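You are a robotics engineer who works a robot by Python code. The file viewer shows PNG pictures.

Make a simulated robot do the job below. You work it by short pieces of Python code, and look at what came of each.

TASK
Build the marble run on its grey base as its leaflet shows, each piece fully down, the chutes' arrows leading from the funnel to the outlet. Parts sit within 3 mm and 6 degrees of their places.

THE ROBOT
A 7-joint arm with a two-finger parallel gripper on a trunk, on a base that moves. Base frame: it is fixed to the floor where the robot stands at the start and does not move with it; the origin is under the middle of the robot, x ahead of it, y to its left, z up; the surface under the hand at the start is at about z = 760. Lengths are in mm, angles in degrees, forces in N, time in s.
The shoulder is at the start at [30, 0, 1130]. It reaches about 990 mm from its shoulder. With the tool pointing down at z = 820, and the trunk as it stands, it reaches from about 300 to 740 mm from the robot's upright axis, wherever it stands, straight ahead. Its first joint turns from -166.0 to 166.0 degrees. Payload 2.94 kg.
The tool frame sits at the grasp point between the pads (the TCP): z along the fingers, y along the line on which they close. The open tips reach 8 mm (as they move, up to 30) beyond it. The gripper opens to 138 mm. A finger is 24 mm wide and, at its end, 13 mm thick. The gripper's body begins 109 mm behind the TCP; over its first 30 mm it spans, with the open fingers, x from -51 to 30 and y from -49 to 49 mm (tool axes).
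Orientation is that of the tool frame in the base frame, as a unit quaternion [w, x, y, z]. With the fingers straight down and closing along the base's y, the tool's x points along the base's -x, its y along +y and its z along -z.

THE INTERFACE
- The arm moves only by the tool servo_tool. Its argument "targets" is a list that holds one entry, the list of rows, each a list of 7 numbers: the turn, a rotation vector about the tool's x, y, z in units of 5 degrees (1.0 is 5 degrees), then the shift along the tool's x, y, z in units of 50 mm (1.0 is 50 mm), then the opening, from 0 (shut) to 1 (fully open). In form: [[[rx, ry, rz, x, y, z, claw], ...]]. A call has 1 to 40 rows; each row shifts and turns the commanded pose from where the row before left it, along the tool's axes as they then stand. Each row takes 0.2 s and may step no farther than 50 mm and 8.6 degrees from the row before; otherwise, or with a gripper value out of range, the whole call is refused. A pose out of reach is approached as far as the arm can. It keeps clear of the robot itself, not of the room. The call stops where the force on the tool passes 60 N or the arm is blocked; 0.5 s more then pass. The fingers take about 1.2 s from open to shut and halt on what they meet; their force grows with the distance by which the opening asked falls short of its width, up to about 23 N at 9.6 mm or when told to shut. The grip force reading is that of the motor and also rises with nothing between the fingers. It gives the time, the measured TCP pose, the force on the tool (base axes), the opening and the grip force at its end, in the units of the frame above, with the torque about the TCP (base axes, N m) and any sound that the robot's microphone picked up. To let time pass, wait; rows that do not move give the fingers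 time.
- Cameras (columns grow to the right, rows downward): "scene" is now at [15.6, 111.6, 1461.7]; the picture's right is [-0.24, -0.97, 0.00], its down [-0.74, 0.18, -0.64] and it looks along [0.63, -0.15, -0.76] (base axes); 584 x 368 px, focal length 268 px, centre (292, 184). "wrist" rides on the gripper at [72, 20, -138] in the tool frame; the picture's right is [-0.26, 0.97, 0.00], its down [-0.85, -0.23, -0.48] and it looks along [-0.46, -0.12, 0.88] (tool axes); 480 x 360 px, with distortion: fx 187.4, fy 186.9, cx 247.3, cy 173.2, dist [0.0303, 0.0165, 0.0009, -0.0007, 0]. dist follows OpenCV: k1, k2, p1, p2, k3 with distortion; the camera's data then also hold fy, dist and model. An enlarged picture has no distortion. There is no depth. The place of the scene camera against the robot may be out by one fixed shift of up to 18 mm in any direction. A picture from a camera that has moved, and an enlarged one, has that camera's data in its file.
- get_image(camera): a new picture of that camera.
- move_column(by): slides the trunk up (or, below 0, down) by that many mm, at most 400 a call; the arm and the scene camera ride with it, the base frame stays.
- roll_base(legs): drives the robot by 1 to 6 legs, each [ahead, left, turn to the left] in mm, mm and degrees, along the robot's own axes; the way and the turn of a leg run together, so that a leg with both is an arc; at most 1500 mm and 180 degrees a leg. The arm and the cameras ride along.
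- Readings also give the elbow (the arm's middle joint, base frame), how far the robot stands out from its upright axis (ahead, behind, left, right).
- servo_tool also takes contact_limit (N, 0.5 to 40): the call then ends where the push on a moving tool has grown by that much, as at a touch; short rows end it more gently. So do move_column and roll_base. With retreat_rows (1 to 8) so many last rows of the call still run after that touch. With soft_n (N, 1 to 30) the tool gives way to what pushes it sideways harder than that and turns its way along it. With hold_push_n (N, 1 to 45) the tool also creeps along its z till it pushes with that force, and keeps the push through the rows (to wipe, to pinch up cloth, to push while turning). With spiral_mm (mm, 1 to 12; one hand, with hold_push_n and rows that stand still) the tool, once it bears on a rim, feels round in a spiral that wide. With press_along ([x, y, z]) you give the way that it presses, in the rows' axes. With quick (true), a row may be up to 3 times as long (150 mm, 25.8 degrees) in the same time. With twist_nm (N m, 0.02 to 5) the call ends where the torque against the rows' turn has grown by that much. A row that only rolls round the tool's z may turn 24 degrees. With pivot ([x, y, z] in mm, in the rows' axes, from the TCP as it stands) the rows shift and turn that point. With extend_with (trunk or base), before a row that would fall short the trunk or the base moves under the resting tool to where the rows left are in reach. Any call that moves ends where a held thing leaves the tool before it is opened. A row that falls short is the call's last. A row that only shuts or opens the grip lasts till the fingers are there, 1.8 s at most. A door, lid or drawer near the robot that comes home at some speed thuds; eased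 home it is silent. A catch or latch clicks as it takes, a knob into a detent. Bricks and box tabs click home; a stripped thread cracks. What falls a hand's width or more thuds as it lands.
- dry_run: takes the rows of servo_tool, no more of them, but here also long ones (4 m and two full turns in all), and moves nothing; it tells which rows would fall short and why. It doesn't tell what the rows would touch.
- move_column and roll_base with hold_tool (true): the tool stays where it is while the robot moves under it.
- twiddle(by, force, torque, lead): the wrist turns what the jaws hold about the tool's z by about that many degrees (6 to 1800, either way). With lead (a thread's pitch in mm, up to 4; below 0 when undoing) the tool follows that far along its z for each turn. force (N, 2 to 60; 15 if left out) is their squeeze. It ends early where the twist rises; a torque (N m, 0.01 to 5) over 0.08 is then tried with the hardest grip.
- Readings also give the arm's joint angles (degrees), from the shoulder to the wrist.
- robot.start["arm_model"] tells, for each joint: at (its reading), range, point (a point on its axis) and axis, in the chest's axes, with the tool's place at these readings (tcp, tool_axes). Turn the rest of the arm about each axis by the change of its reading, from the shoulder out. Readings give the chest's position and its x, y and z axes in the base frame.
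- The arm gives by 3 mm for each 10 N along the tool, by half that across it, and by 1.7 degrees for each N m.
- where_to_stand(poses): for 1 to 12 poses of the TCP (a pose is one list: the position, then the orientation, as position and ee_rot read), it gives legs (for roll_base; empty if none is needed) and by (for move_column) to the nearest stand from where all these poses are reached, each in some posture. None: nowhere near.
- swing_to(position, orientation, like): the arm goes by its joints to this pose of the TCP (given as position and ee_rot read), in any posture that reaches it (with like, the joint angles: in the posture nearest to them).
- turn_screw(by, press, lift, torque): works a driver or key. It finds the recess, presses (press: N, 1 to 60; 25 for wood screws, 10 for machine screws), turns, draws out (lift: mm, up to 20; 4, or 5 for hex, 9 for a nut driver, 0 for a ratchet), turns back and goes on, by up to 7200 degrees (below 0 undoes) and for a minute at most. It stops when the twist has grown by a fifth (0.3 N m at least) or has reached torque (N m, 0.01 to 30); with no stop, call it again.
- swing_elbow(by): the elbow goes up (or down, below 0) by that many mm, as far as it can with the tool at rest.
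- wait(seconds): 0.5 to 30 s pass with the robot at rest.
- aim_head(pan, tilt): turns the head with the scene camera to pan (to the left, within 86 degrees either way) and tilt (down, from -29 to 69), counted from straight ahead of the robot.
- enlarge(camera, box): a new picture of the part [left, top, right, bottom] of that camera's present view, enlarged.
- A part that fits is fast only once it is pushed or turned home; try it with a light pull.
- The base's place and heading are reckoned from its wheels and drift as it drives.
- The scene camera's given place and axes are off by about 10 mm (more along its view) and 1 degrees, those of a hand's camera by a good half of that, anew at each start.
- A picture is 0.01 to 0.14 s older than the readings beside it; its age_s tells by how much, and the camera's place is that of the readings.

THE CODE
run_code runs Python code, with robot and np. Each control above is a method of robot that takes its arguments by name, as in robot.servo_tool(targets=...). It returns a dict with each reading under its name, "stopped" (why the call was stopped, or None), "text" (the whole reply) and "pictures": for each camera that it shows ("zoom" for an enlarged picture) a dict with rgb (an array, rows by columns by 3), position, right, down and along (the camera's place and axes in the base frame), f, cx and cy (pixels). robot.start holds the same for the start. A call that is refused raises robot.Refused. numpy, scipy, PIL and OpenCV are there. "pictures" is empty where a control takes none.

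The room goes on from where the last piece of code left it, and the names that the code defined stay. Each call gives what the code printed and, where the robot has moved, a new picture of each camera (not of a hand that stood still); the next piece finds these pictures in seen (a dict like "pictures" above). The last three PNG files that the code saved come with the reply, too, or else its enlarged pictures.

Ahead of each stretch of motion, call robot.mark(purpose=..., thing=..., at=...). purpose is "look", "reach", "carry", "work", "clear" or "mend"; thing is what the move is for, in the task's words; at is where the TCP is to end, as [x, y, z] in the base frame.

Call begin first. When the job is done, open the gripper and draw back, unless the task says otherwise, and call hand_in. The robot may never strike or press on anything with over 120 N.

Request:
begin()

```text
The code runs in /workdir/runs/start0.
time_s: 0.0
position: [369.9, 223.7, 1098.7]
ee_rot: [0.0, -0.001, 1.0, -0.001]
wrist_force: [0.3, 0.2, 0.2]
moment: [0.01, -0.01, 0.01]
opening: 138.2
grip_force: 0.1
joint angles: [-9.4, 7.1, 25.9, 108.0, -3.4, 65.7, 36.5]
elbow: [100.6, 27.2, 1483.2]
trunk travel left (down, up): [-350.0, 104.0]
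robot x, y, heading: [-0.1, 1.8, 0.2]
stands out: [421.0, 283.0, 316.0, 283.0]
chest position: [1.1, -0.0, 1130.2]
chest axes: [[1.0, 0.0, 0.0], [0.0, 1.0, 0.0], [0.0, 0.0, 1.0]]
head pan, tilt: [-13.8, 49.9]
at 0 s; pictures: scene, wrist
```

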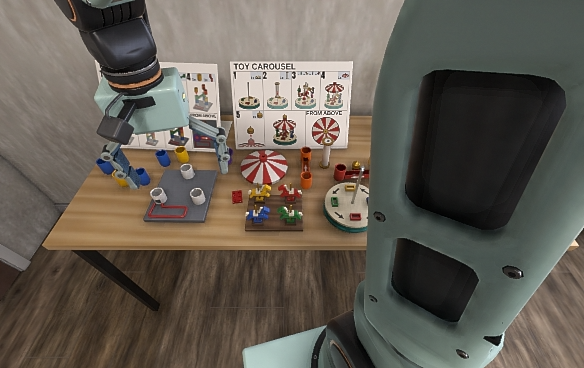

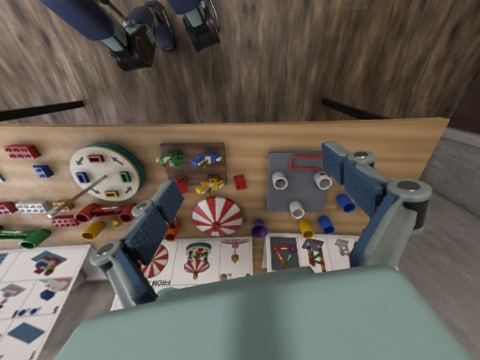

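```python
from PIL import Image
import json
print(robot.start.keys())
for k,v in robot.start['pictures'].items():
    print(k,{a:b for a,b in v.items() if a!='rgb'})
print(robot.start['arm_model'])
r=robot.enlarge(camera='scene',box=[90,50,240,230])
print(r['text'])
z=r['pictures']['zoom']; print({a:b for a,b in z.items() if a!='rgb'}, z['rgb'].shape)
r=robot.enlarge(camera='wrist',box=[245,140,375,290])
r=robot.enlarge(camera='wrist',box=[0,130,160,300])
```

```text
dict_keys(['stopped', 'text', 'time_s', 'position', 'ee_rot', 'wrist_force', 'moment', 'opening', 'grip_force', 'joint angles', 'elbow', 'trunk travel left (down, up)', 'robot x, y, heading', 'stands out', 'chest position', 'chest axes', 'head pan, tilt', 'pictures', 'arm_model'])
scene {'position': array([  15.6,  111.6, 1461.7]), 'right': array([-0.2381, -0.9712,  0.    ]), 'down': array([-0.7429,  0.1821, -0.6441]), 'along': array([ 0.6256, -0.1534, -0.7649]), 'f': 267.6, 'cx': 292.0, 'cy': 184.0, 'age_s': 0.054}
wrist {'position': array([ 297.4,  243.2, 1239.2]), 'right': array([ 2.615e-01,  9.652e-01, -5.000e-04]), 'down': array([ 0.8487, -0.2297,  0.4764]), 'along': array([ 0.4597, -0.1251, -0.8792]), 'f': 187.4, 'cx': 247.3, 'cy': 173.2, 'fy': 186.9, 'dist': array([ 0.0303,  0.0165,  0.0009, -0.0007,  0.    ]), 'model': 'radial', 'age_s': 0.024}
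{'at': [-9.39, 7.06, 25.88, 107.95, -3.38, 65.72, 36.49], 'range': [[-164.0, 164.0], [-84.0, 118.0], [-147.0, 147.0], [2.0, 147.0], [-164.0, 164.0], [-115.0, 115.0], [-172.0, 172.0]], 'point': [[30.0, 0.0, -140.0], [30.0, 0.0, 0.0], [43.1, 2.2, 107.2], [101.4, 26.9, 353.5], [196.0, 94.4, 338.6], [370.4, 223.4, 240.7], [370.4, 223.4, 170.7]], 'axis': [[0.0, 0.0, -1.0], [-0.1631, 0.9866, 0.0], [0.1213, 0.0201, 0.9924], [-0.5741, 0.817, 0.0537], [0.7329, 0.542, -0.4112], [-0.5946, 0.804, -0.0001], [0.0, -0.0001, -1.0]], 'slides': [False, False, False, False, False, False, False], 'tcp': [370.4, 223.4, -31.3], 'tool_axes': [[-1.0, 0.0001, 0.0], [0.0001, 1.0, -0.0001], [0.0, -0.0001, -1.0]]}
2.04 times; it has an f, cx and cy of its own
{'position': array([  15.6,  111.6, 1461.7]), 'right': array([-0.2381, -0.9712,  0.    ]), 'down': array([-0.7429,  0.1821, -0.6441]), 'along': array([ 0.6256, -0.1534, -0.7649]), 'f': 547.0, 'cx': 551.6, 'cy': 274.0, 'age_s': 0.054} (368, 584, 3)
at 0 s; pictures: 002_zoom.png, 003_zoom.png, 004_zoom.png
```

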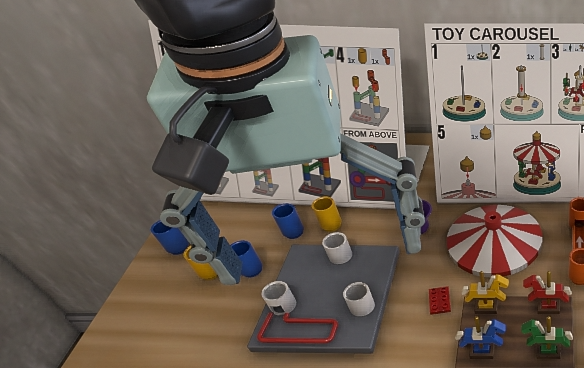

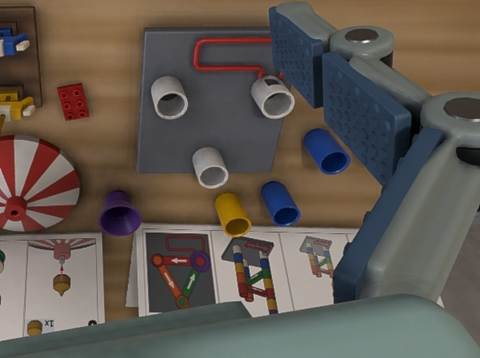

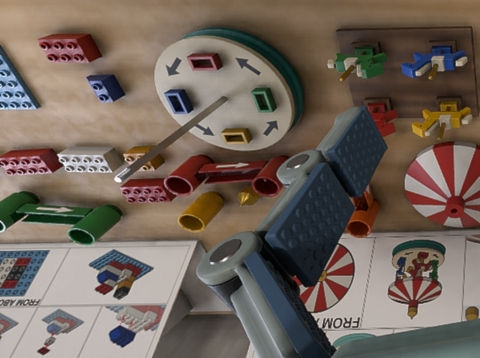

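```python
import cv2
def save(p,name,scale=2):
    im=Image.fromarray(np.asarray(p['rgb']).astype(np.uint8))
    if scale!=1: im=im.resize((im.width*scale,im.height*scale),Image.LANCZOS)
    im.save(name)
def zoom(cam,box,name=None,scale=2):
    r=robot.enlarge(camera=cam,box=list(box))
    p=r['pictures']['zoom']
    if name: save(p,name,scale)
    return p
z1=zoom('scene',[175,58,235,155],'a.png')
z2=zoom('wrist',[255,220,355,290],'b.png')
z3=zoom('scene',[280,130,390,210],'c.png')
```

```text
at 0 s; pictures: a.png, b.png, c.png
```

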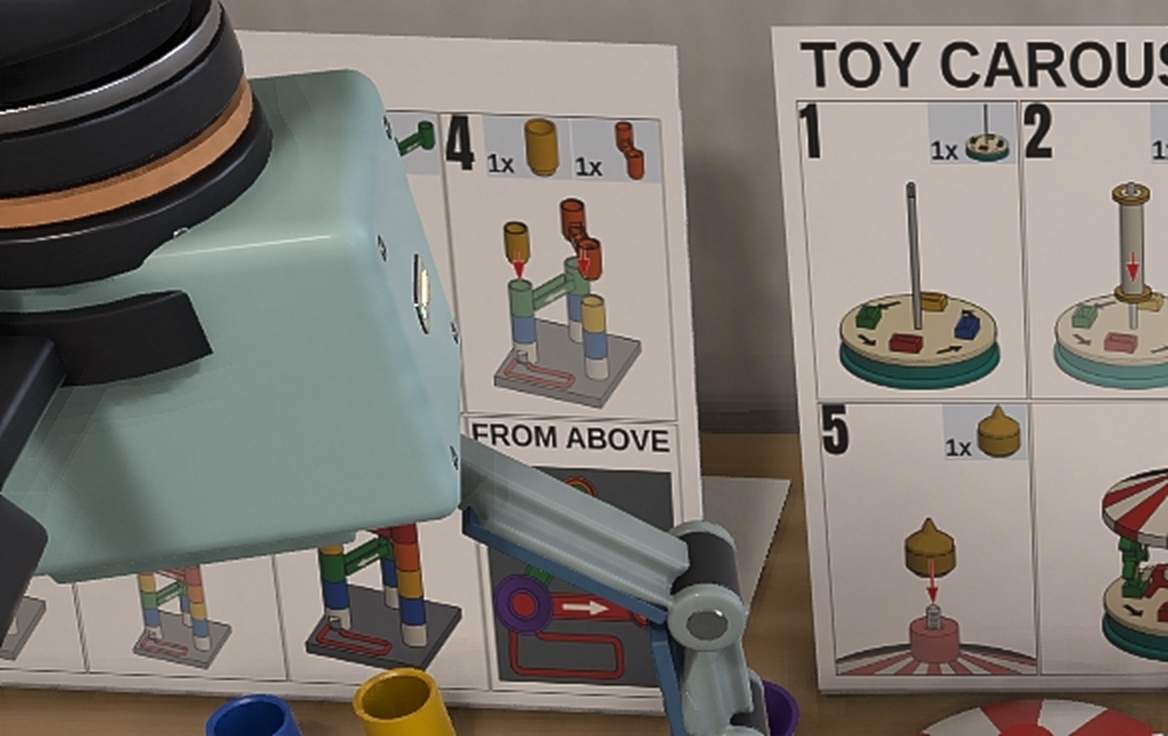

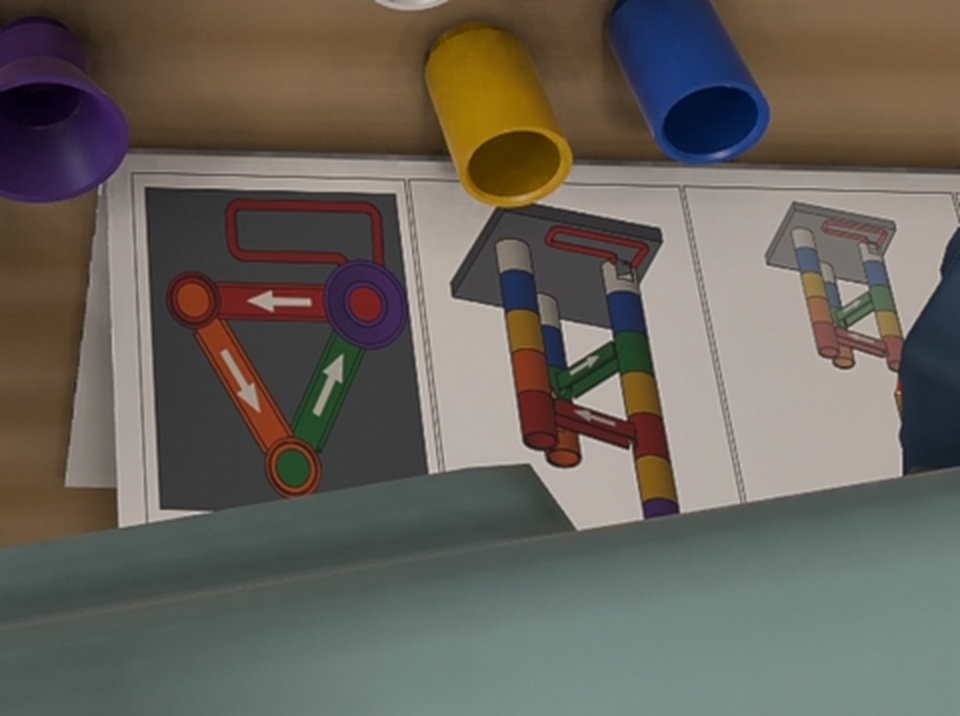

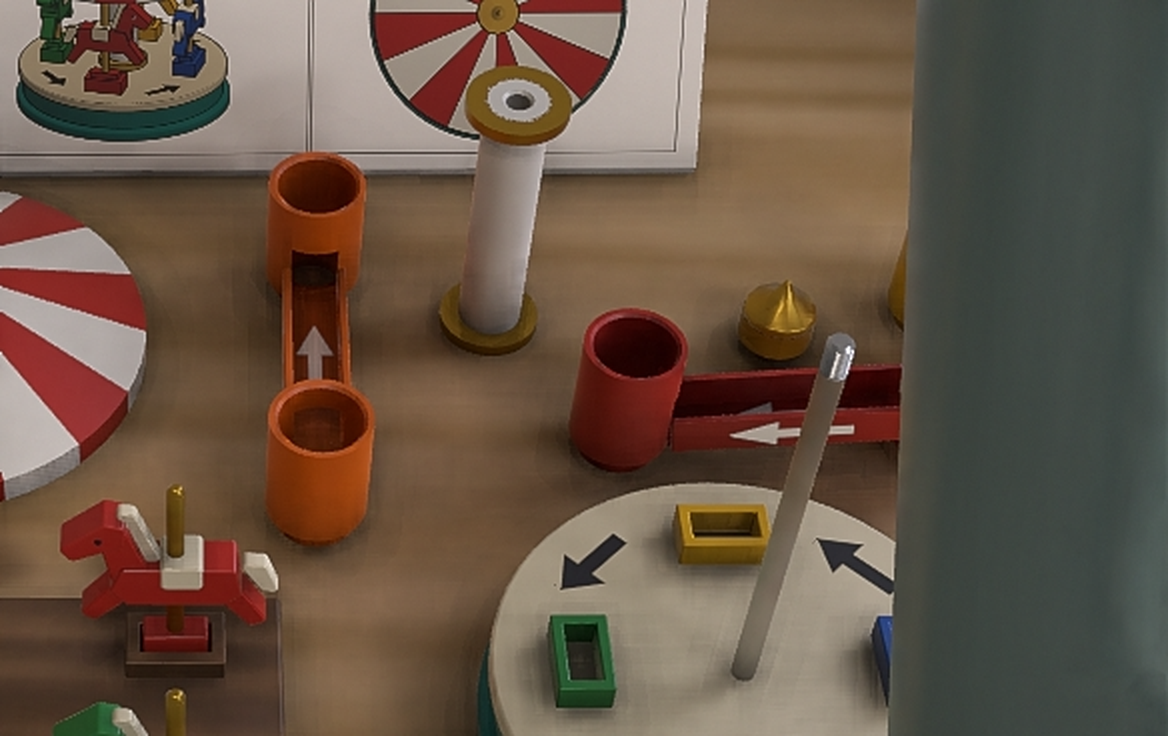

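```python
def ray(p,u,v):
    f=p['f']; fy=p.get('fy',f)
    if 'dist' in p and p['dist'] is not None and np.any(np.asarray(p['dist'])!=0):
        K=np.array([[f,0,p['cx']],[0,fy,p['cy']],[0,0,1.]])
        x,y=cv2.undistortPoints(np.array([[[u,v]]],float),K,np.asarray(p['dist'],float))[0,0]
    else:
        x,y=(u-p['cx'])/f,(v-p['cy'])/fy
    d=np.asarray(p['along'])+x*np.asarray(p['right'])+y*np.asarray(p['down'])
    return np.asarray(p['position'],float),d/np.linalg.norm(d)
def onz(p,u,v,z):
    o,d=ray(p,u,v); return o+d*(z-o[2])/d[2]
def proj(p,P):
    P=np.atleast_2d(np.asarray(P,float))-np.asarray(p['position'])
    x=P@np.asarray(p['right']);y=P@np.asarray(p['down']);zz=P@np.asarray(p['along'])
    x=x/zz;y=y/zz
    if 'dist' in p and p['dist'] is not None:
        k1,k2,p1,p2,k3=p['dist']; r2=x*x+y*y; rad=1+k1*r2+k2*r2**2+k3*r2**3
        x,y=x*rad+2*p1*x*y+p2*(r2+2*x*x), y*rad+p1*(r2+2*y*y)+2*p2*x*y
    return np.stack([p['f']*x+p['cx'],p.get('fy',p['f'])*y+p['cy']],1)
def tri(obs):
    A=np.zeros((3,3));b=np.zeros(3)
    rs=[ray(*o) for o in obs]
    for o,d in rs:
        M=np.eye(3)-np.outer(d,d);A+=M;b+=M@o
    X=np.linalg.solve(A,b)
    return X,[np.linalg.norm(np.cross(X-o,d)) for o,d in rs]
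S0=robot.start['pictures']['scene'];W0=robot.start['pictures']['wrist']
s_base=zoom('scene',[135,145,232,228],'a.png')
w_base=zoom('wrist',[262,148,362,238],'b.png')
s_left=zoom('scene',[90,135,200,200],'c.png')
for p in (s_base,w_base,s_left): print({a:b for a,b in p.items() if a!='rgb'},p['rgb'].shape)
```

```text
{'position': array([  15.6,  111.6, 1461.7]), 'right': array([-0.2381, -0.9712,  0.    ]), 'down': array([-0.7429,  0.1821, -0.6441]), 'along': array([ 0.6256, -0.1534, -0.7649]), 'f': 1186.3, 'cx': 773.1, 'cy': 172.9, 'age_s': 0.054} (368, 584, 3)
{'position': array([ 297.4,  243.2, 1239.2]), 'right': array([ 2.615e-01,  9.652e-01, -5.000e-04]), 'down': array([ 0.8487, -0.2297,  0.4764]), 'along': array([ 0.4597, -0.1251, -0.8792]), 'f': 747.3, 'cx': -15.1, 'cy': 100.5, 'age_s': 0.024} (358, 480, 3)
{'position': array([  15.6,  111.6, 1461.7]), 'right': array([-0.2381, -0.9712,  0.    ]), 'down': array([-0.7429,  0.1821, -0.6441]), 'along': array([ 0.6256, -0.1534, -0.7649]), 'f': 1420.5, 'cx': 1072.4, 'cy': 271.6, 'age_s': 0.054} (368, 584, 3)
at 0 s; pictures: a.png, b.png, c.png
```

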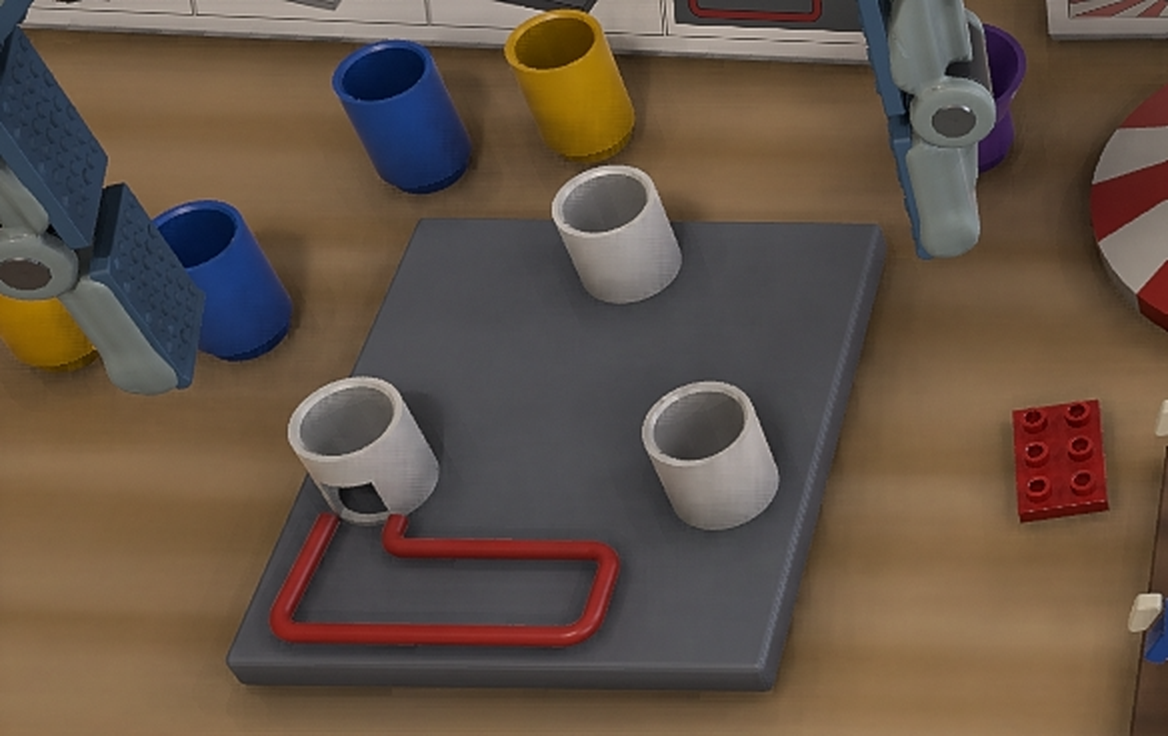

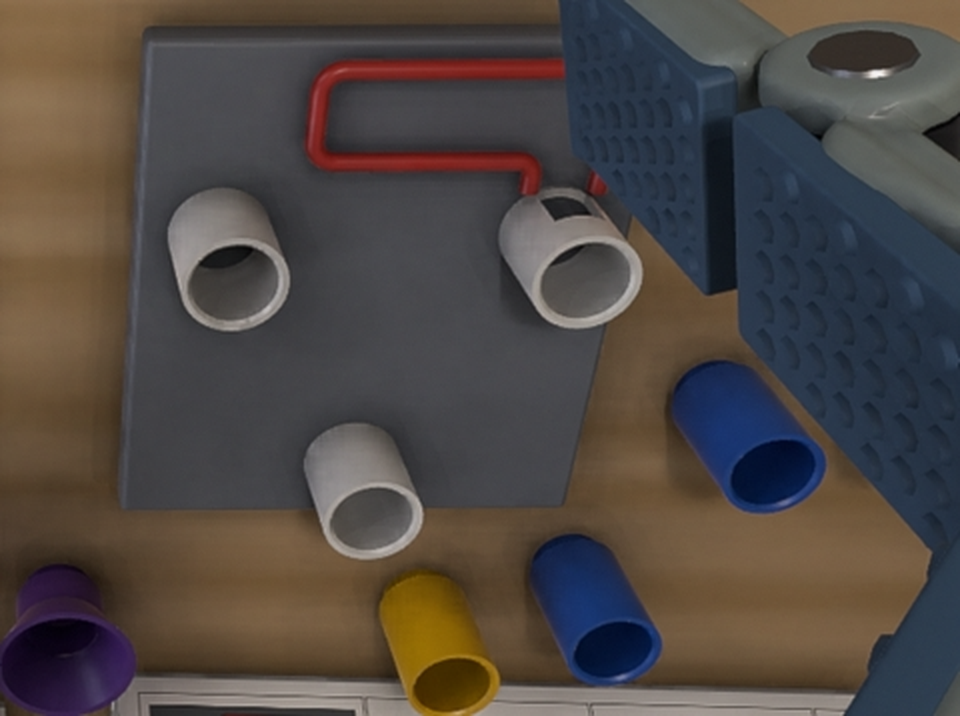

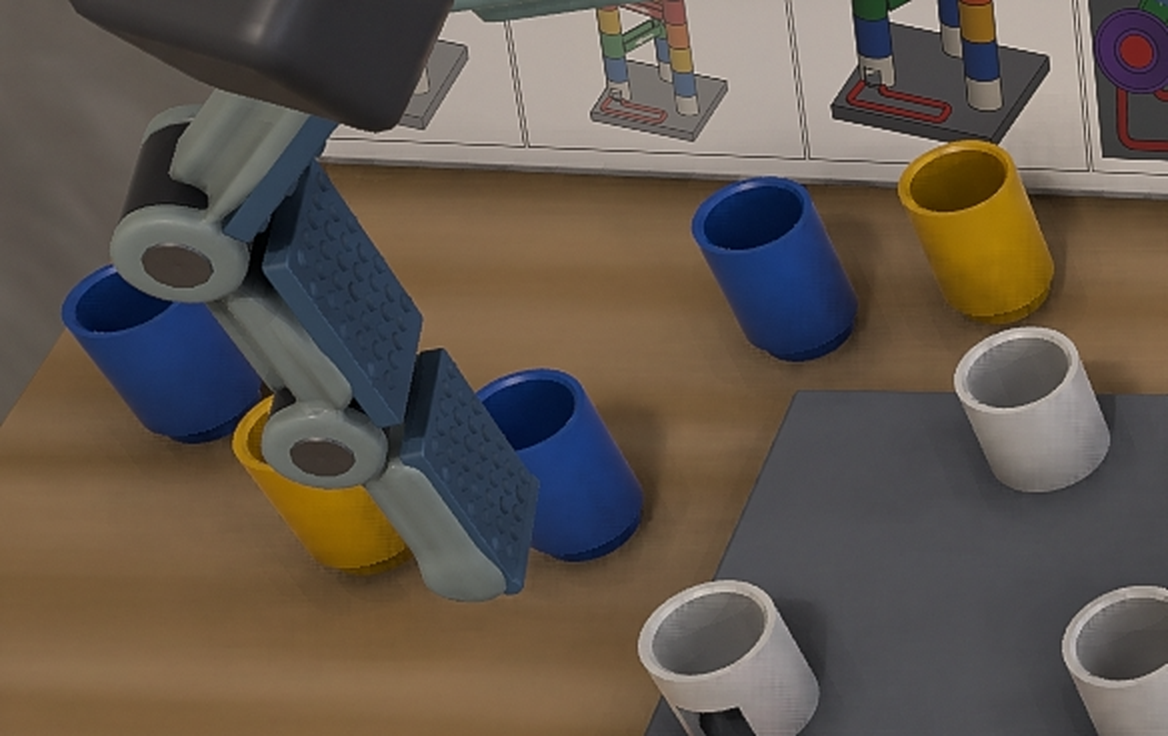

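```python
np.set_printoptions(precision=1,suppress=True)
pairs={'A':((345,419),(588,280)),'B':((697,421),(236,283)),'C':((602,200),(373,520)),'blue1':((382,71),(614,651)),'yel1':((553,40),(455,683)),'blue2':((197,233),(775,473)),
'cornerBR':((880,226),(122,505)),'cornerBL':((420,219),(565,504)),'cornerFR':((768,665),(146,40))}
for k,(a,b) in pairs.items():
    X,e=tri([(s_base,a[0]/2,a[1]/2),(w_base,b[0]/2,b[1]/2)])
    print(k,X,np.round(e,1))
for k,(u,v) in {'blue3':(118,298),'yel2':(285,428)}.items(): print(k,onz(s_left,u/2,v/2,820))
for (u,v) in [(47,249),(360,250),(75,200),(96,150)]: print('table',onz(S0,u,v,760))
for (u,v) in [(448,119),(0,125)]: print('table w',onz(W0,u,v,760))
for k,(u,v) in {'or1':(317,182),'or2':(320,415),'red1':(634,342)}.items(): print(k,onz(z3,u/2,v/2,820))
for k,(u,v) in {'redA':(82,217),'redB':(127,216),'yel3':(88,235),'green2':(27,245),'funnel':(259,231)}.items(): print(k,onz(W0,u,v,820))
```

```text
A [534.  351.2 903.7] [6.4 6.4]
B [530.7 259.4 875.9] [2.5 2.5]
C [596.  279.6 912.5] [0.3 0.3]
blue1 [578.9 317.8 990.6] [1.4 1.4]
yel1 [653.5 291.6 927.7] [3.4 3.4]
blue2 [532.2 358.8 988.8] [5.4 5.4]
cornerBR [634.6 205.3 839.7] [0.7 0.7]
cornerBL [591.7 330.1 923.5] [2.3 2.3]
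cornerFR [475.9 252.4 816.6] [4. 4.]
blue3 [793.2 585.4 820. ]
yel2 [720.5 524.2 820. ]
table [520.6 705.7 760. ]
table [ 305.7 -158.3  760. ]
table [691.8 675.  760. ]
table [934.4 661.  760. ]
table w [530.2 679.8 760. ]
table w [ 268.3 -356.5  760. ]
or1 [ 681.4 -102.2  820. ]
or2 [565.9 -70.8 820. ]
red1 [ 573.  -190.2  820. ]
redA [ 530.3 -299.8  820. ]
redB [ 561.  -183.1  820. ]
yel3 [ 594.7 -328.   820. ]
green2 [ 579.3 -505.5  820. ]
funnel [719.4 165.5 820. ]
at 0 s; pictures: none, as the robot has not moved
```

```python
th=np.radians(-13.9); U=np.array([np.cos(th),np.sin(th),0]);V=np.array([-np.sin(th),np.cos(th),0])
def tf(P): return np.array([P@U,P@V,P[2]])
for k,(a,b) in pairs.items():
    z=772 if 'corner' in k else 815
    Pa=onz(s_base,a[0]/2,a[1]/2,z);Pb=onz(w_base,b[0]/2,b[1]/2,z)
    print(k,Pa,Pb,tf(Pa),tf(Pb))
w_r=zoom('wrist',[0,190,110,270],'a.png')
w_r2=zoom('wrist',[60,185,200,260],'b.png')
s_r=zoom('scene',[520,170,584,280],'c.png')
```

```text
A [611.6 395.  815. ] [601.7 373.3 815. ] [498.8 530.4 815. ] [494.4 506.9 815. ]
B [581.6 276.3 815. ] [572.3 260.2 815. ] [498.2 407.9 815. ] [493.  390.1 815. ]
C [698.6 309.5 815. ] [685.5 290.3 815. ] [603.8 468.2 815. ] [595.7 446.4 815. ]
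blue1 [791.8 394.6 815. ] [774.6 371.  815. ] [673.8 573.2 815. ] [662.8 546.2 815. ]
yel1 [794.3 329.4 815. ] [775.7 309.9 815. ] [691.9 510.6 815. ] [678.5 487.2 815. ]
blue2 [716.9 455.3 815. ] [701.4 432.1 815. ] [586.6 614.2 815. ] [577.1 588.  815. ]
cornerBR [703.  215.3 772. ] [690.9 199.3 772. ] [630.7 377.9 772. ] [622.8 359.4 772. ]
cornerBL [750.5 392.8 772. ] [736.6 370.1 772. ] [634.1 561.6 772. ] [626.1 536.3 772. ]
cornerFR [504.6 265.2 772. ] [497.8 249.9 772. ] [426.1 378.7 772. ] [423.2 362.2 772. ]
at 0 s; pictures: a.png, b.png, c.png
```

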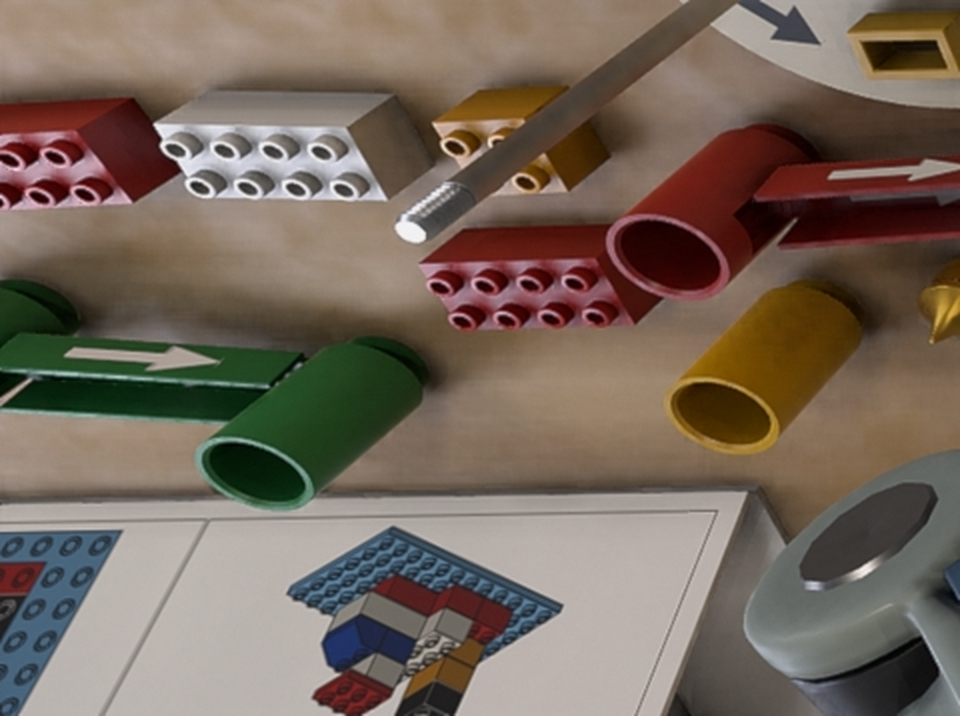

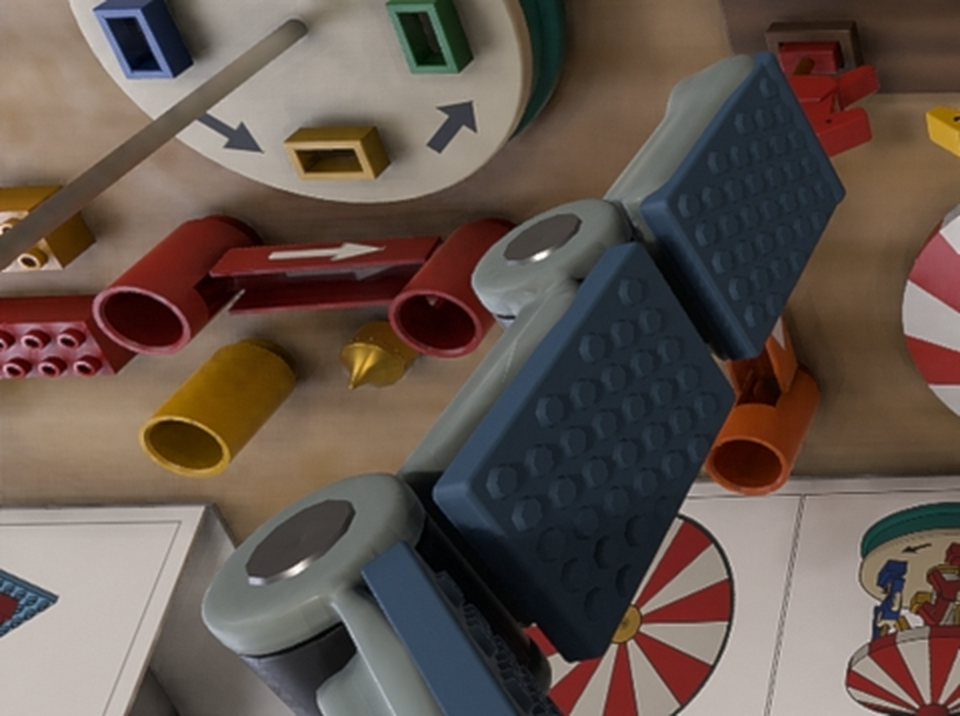

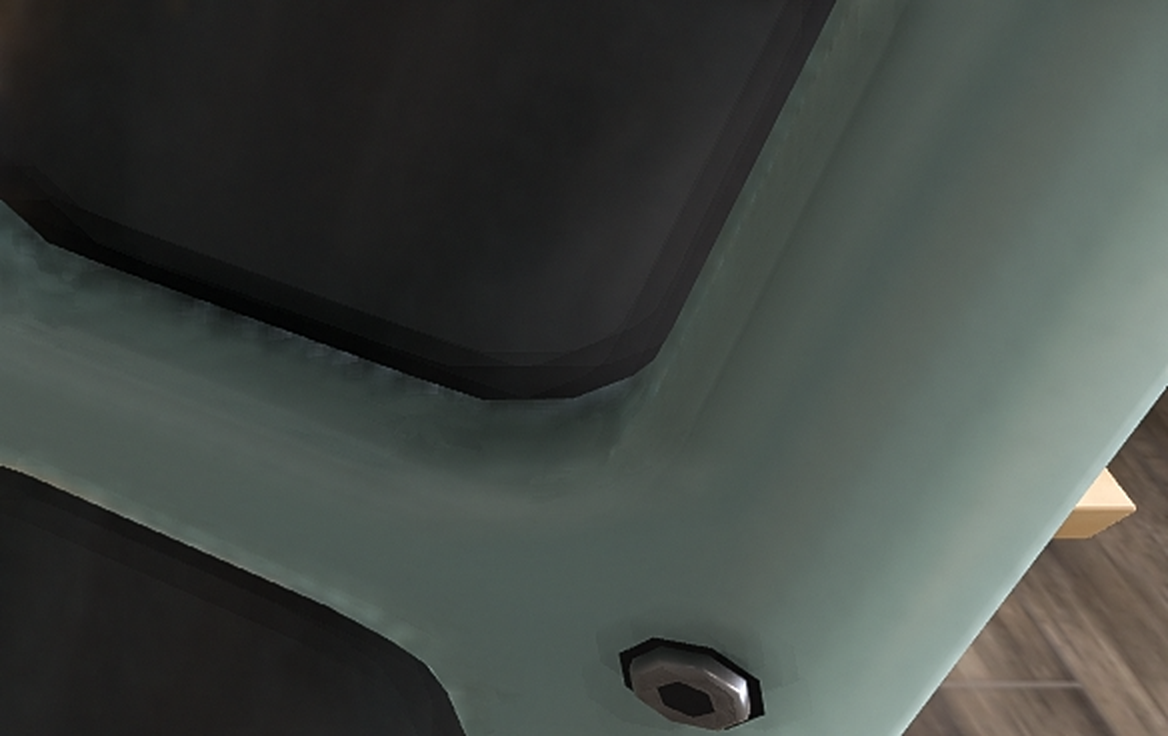

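```python
wb=zoom('wrist',[0,0,300,140],'a.png')
sb=zoom('scene',[20,200,380,368],'b.png')
for n,(u,v) in {'wheel1':(140,65),'wheel2':(205,47),'legL':(323,102),'legR':(83,104)}.items(): 
    P=onz(W0,u,v,0);print(n,P,tf(P))
P=onz(S0,157,308,0);print('leg scene',P,tf(P))
for n,(u,v) in {'chest1':(245,347),'chest2':(325,326)}.items():
    for z in (900,1000,1100): print(n,onz(S0,u,v,z))
for n,(u,v) in {'leafBR':(219,151),'leafBL':(110,148),'tableFL':(47,249),'tableFR':(583,245)}.items():
    P=onz(S0,u,v,760);print(n,P,tf(P))
```

```text
wheel1 [ 118.4 -333.     0. ] [ 195.  -294.8    0. ]
wheel2 [129.9  50.    0. ] [114.1  79.8   0. ]
legL [582.7 650.4   0. ] [409.4 771.3   0. ]
legR [ 221.2 -770.2    0. ] [ 399.7 -694.5    0. ]
leg scene [567.5 690.2  -0. ] [385.  806.3  -0. ]
chest1 [119.9 173.8 900. ]
chest1 [ 101.3  162.7 1000. ]
chest1 [  82.8  151.6 1100. ]
chest2 [118.1  22.  900. ]
chest2 [  99.9   38.  1000. ]
chest2 [  81.6   53.9 1100. ]
leafBR [816.3 202.8 760. ] [743.7 392.9 760. ]
leafBL [933.8 610.9 760. ] [759.7 817.3 760. ]
tableFL [520.6 705.7 760. ] [335.9 810.1 760. ]
tableFR [ 167.5 -787.4  760. ] [ 351.7 -724.1  760. ]
at 0 s; pictures: a.png, b.png
```

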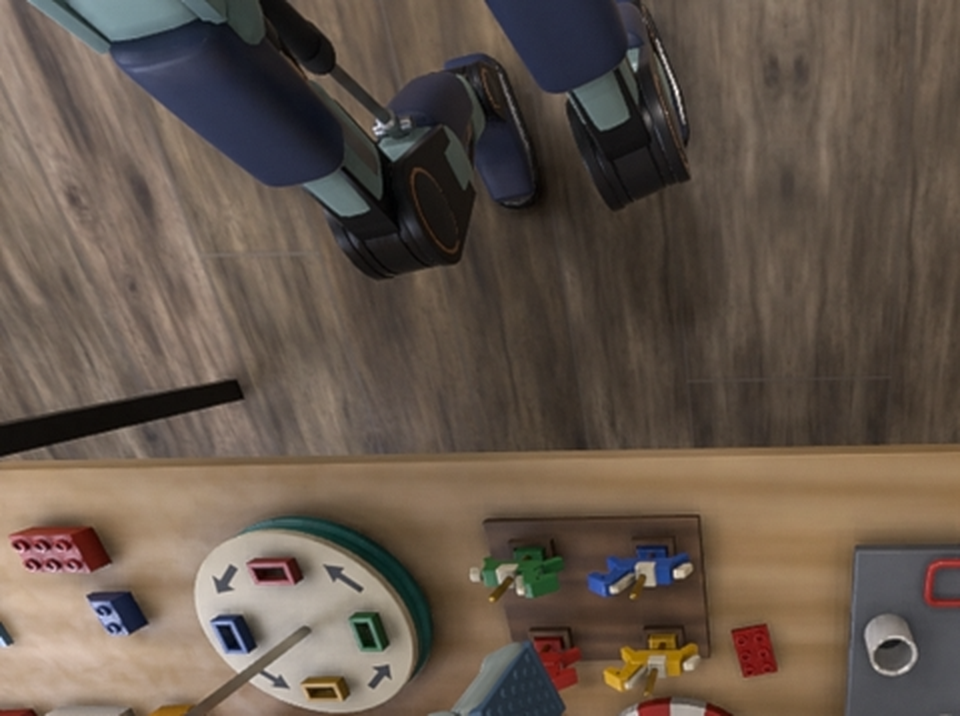

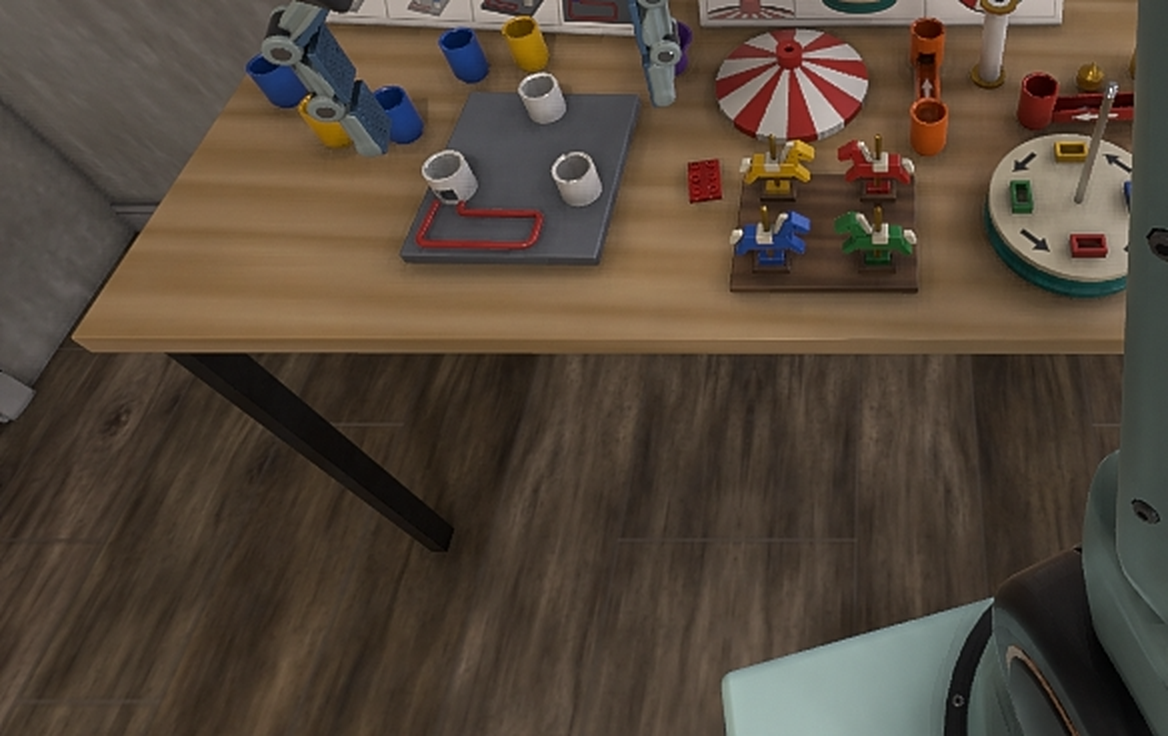

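```python
for z in (300,400,500,600,700):
    print(z,onz(wb,385/2,277/2,z),onz(wb,620/2,208/2,z),'| thigh',onz(wb,280/2,186/2,z),onz(wb,555/2,93/2,z),'| hip',onz(wb,110/2,50/2,z+200))
def W(u,v,z=0): return u*U+v*V+np.array([0,0,z])
from scipy.spatial.transform import Rotation as Rot
def Rdown(yaw):  # yaw 0: tool x = -x base, y=+y
    return Rot.from_euler('z',yaw,degrees=True).as_matrix()@np.diag([-1.,1,-1])
def quat(R):
    q=Rot.from_matrix(R).as_quat(); return [float(q[3]),float(q[0]),float(q[1]),float(q[2])]
def pose(P,yaw): return [float(x) for x in P]+quat(Rdown(yaw))
print(robot.where_to_stand(poses=[pose(W(630,720,800),0),pose(W(494,507,860),0),pose(W(494,390,860),0),pose(W(665,546,800),0)])['text'])
print(robot.where_to_stand(poses=[pose(W(683,-410,800),-14),pose(W(494,507,1100),0),pose(W(596,446,950),0),pose(W(678,487,800),0)])['text'])
```

```text
300 [ 168.8 -250.7  300. ] [178.   70.5 300. ] | thigh [  48.5 -320.9  300. ] [ 54.   40.2 300. ] | hip [ -24.8 -284.   500. ]
400 [ 182.5 -198.1  400. ] [190.7  88.9 400. ] | thigh [  75.  -260.9  400. ] [ 79.9  61.9 400. ] | hip [  18.8 -212.7  600. ]
500 [ 196.2 -145.5  500. ] [203.4 107.3 500. ] | thigh [ 101.5 -200.8  500. ] [105.8  83.5 500. ] | hip [  62.4 -141.3  700. ]
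600 [209.9 -92.9 600. ] [216.1 125.7 600. ] | thigh [ 128.  -140.7  600. ] [131.7 105.1 600. ] | hip [106. -70. 800.]
700 [223.6 -40.3 700. ] [228.8 144.1 700. ] | thigh [154.5 -80.7 700. ] [157.6 126.7 700. ] | hip [149.5   1.3 900. ]
legs: [[225.0, 375.0, 0.0]]
by: 0.0
legs: [[225.0, 0.0, 0.0], [0.0, 0.0, -15.0]]
by: 0.0
at 0 s; pictures: scene, wrist
```

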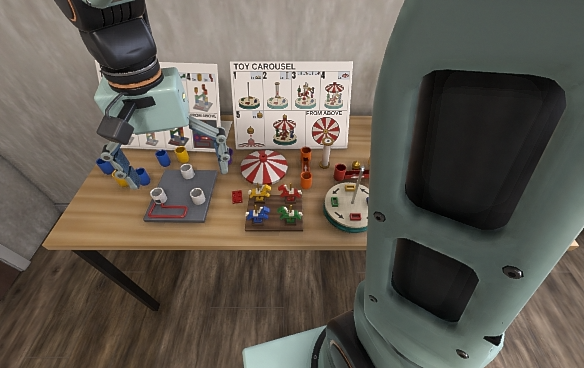

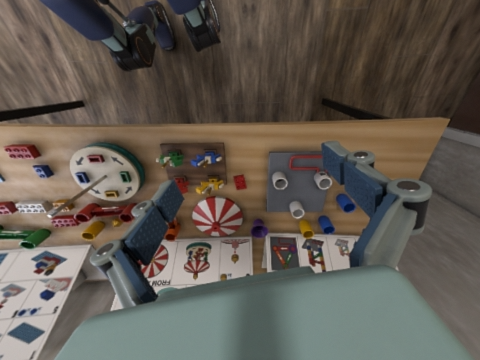

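```python
robot.mark(purpose='reach',thing='marble run pieces by the grey base',at=[575,595,1099])
r=robot.roll_base(legs=[[205,372,0]])
print(r['text'])
```

```text
time_s: 3.7
position: [572.3, 603.8, 1098.9]
ee_rot: [0.001, -0.004, 1.0, -0.001]
wrist_force: [-0.9, 0.7, -1.3]
moment: [-0.05, 0.0, 0.04]
opening: 138.2
grip_force: 0.0
joint angles: [-9.4, 7.1, 25.9, 107.9, -3.4, 65.8, 36.5]
elbow: [304.7, 404.3, 1482.6]
trunk travel left (down, up): [-350.0, 104.0]
robot x, y, heading: [203.1, 377.8, 0.4]
stands out: [422.0, 283.0, 317.0, 283.0]
chest position: [204.1, 378.4, 1129.7]
chest axes: [[1.0, 0.0092, -0.0001], [-0.0092, 1.0, -0.0005], [0.0001, 0.0005, 1.0]]
head pan, tilt: [-13.8, 49.9]
at 4 s; pictures: scene, wrist
```

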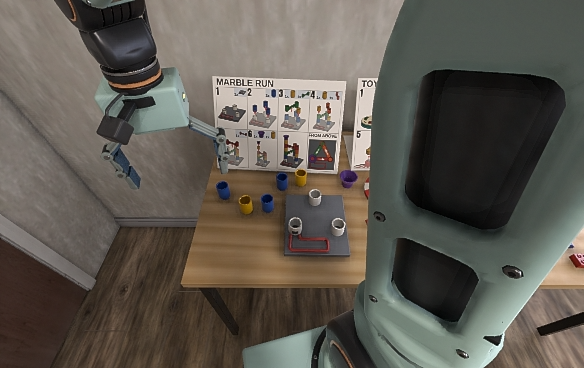

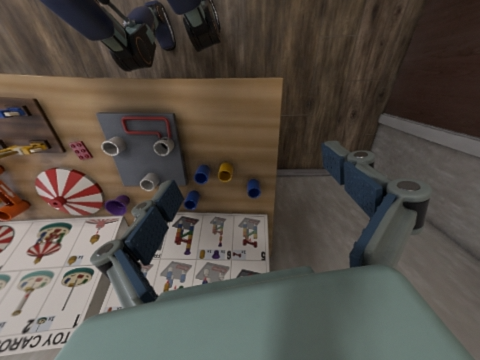

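```python
S1=seen['scene'];W1=seen['wrist']
l1=zoom('scene',[210,78,285,132],'a.png')
l2=zoom('scene',[272,82,347,136],'b.png')
l3=zoom('scene',[215,122,345,175],'c.png')
```

```text
at 4 s; pictures: a.png, b.png, c.png
```

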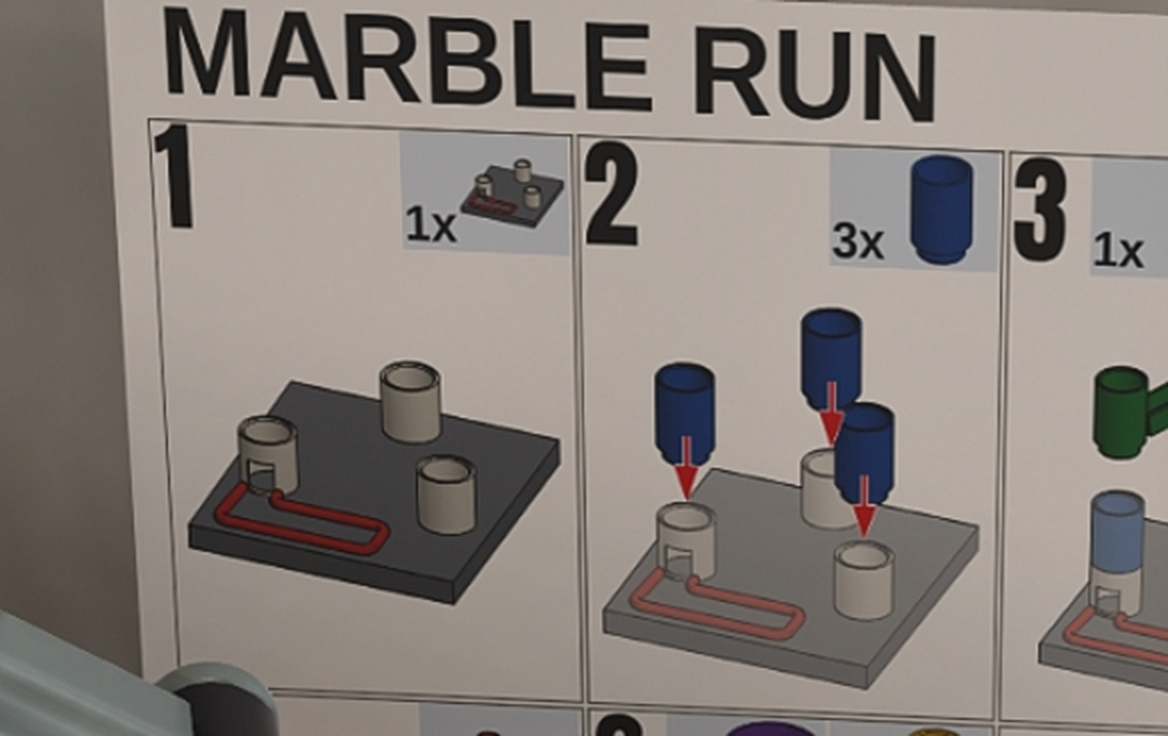

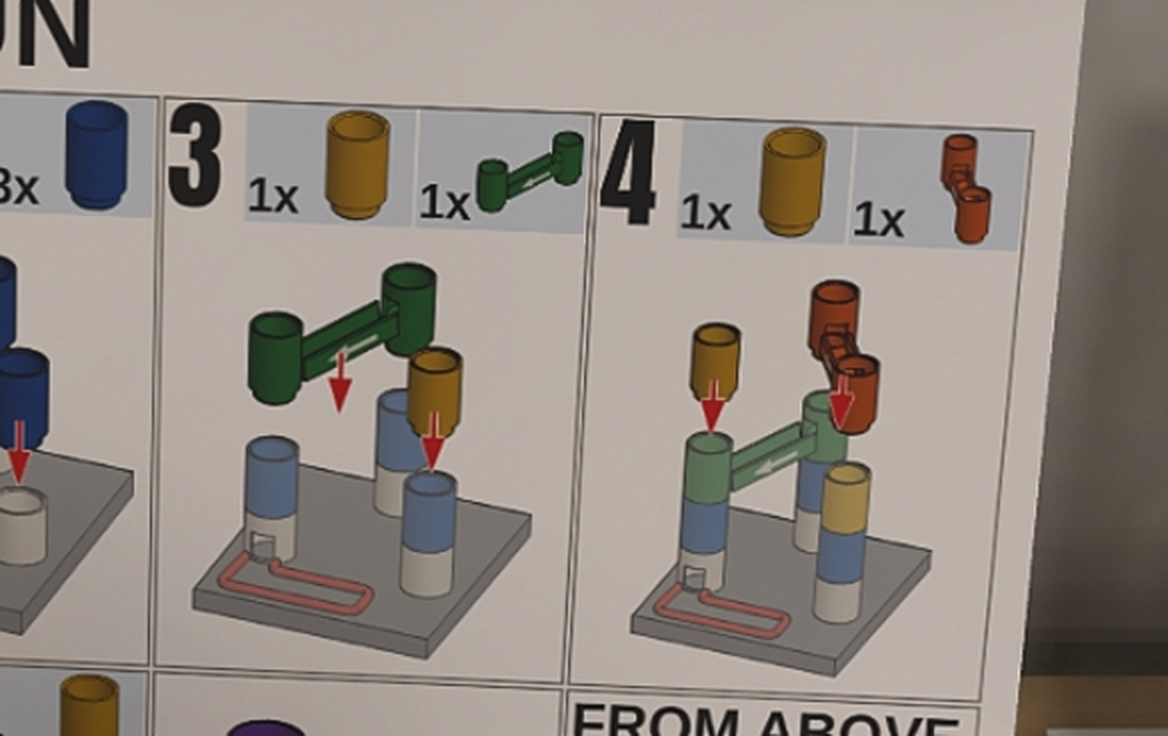

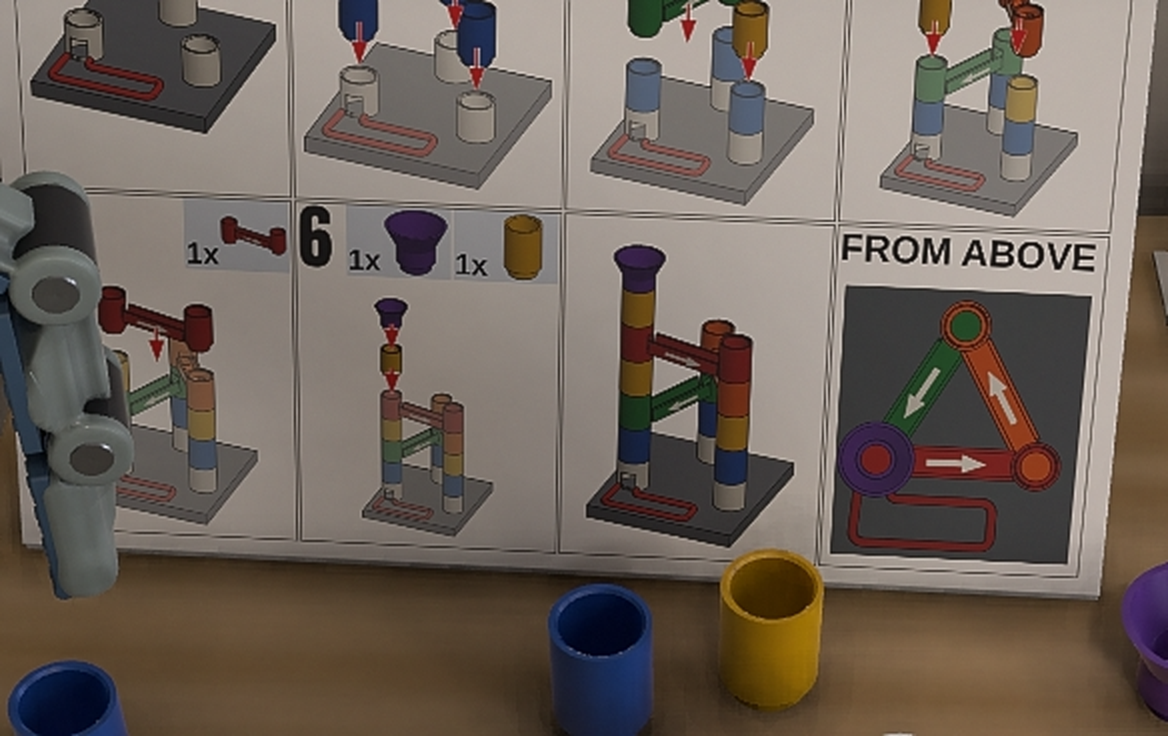

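```python
s1a=zoom('scene',[270,185,365,260],'a.png')
s1b=zoom('scene',[212,162,312,222],'b.png')
w1a=zoom('wrist',[95,110,195,195],'c.png')
w1b=zoom('wrist',[180,150,270,215],'d.png')
save(w1a,'a2.png');save(s1a,'b2.png');save(s1b,'c2.png')
```

```text
at 4 s; pictures: a2.png, b2.png, c2.png
```

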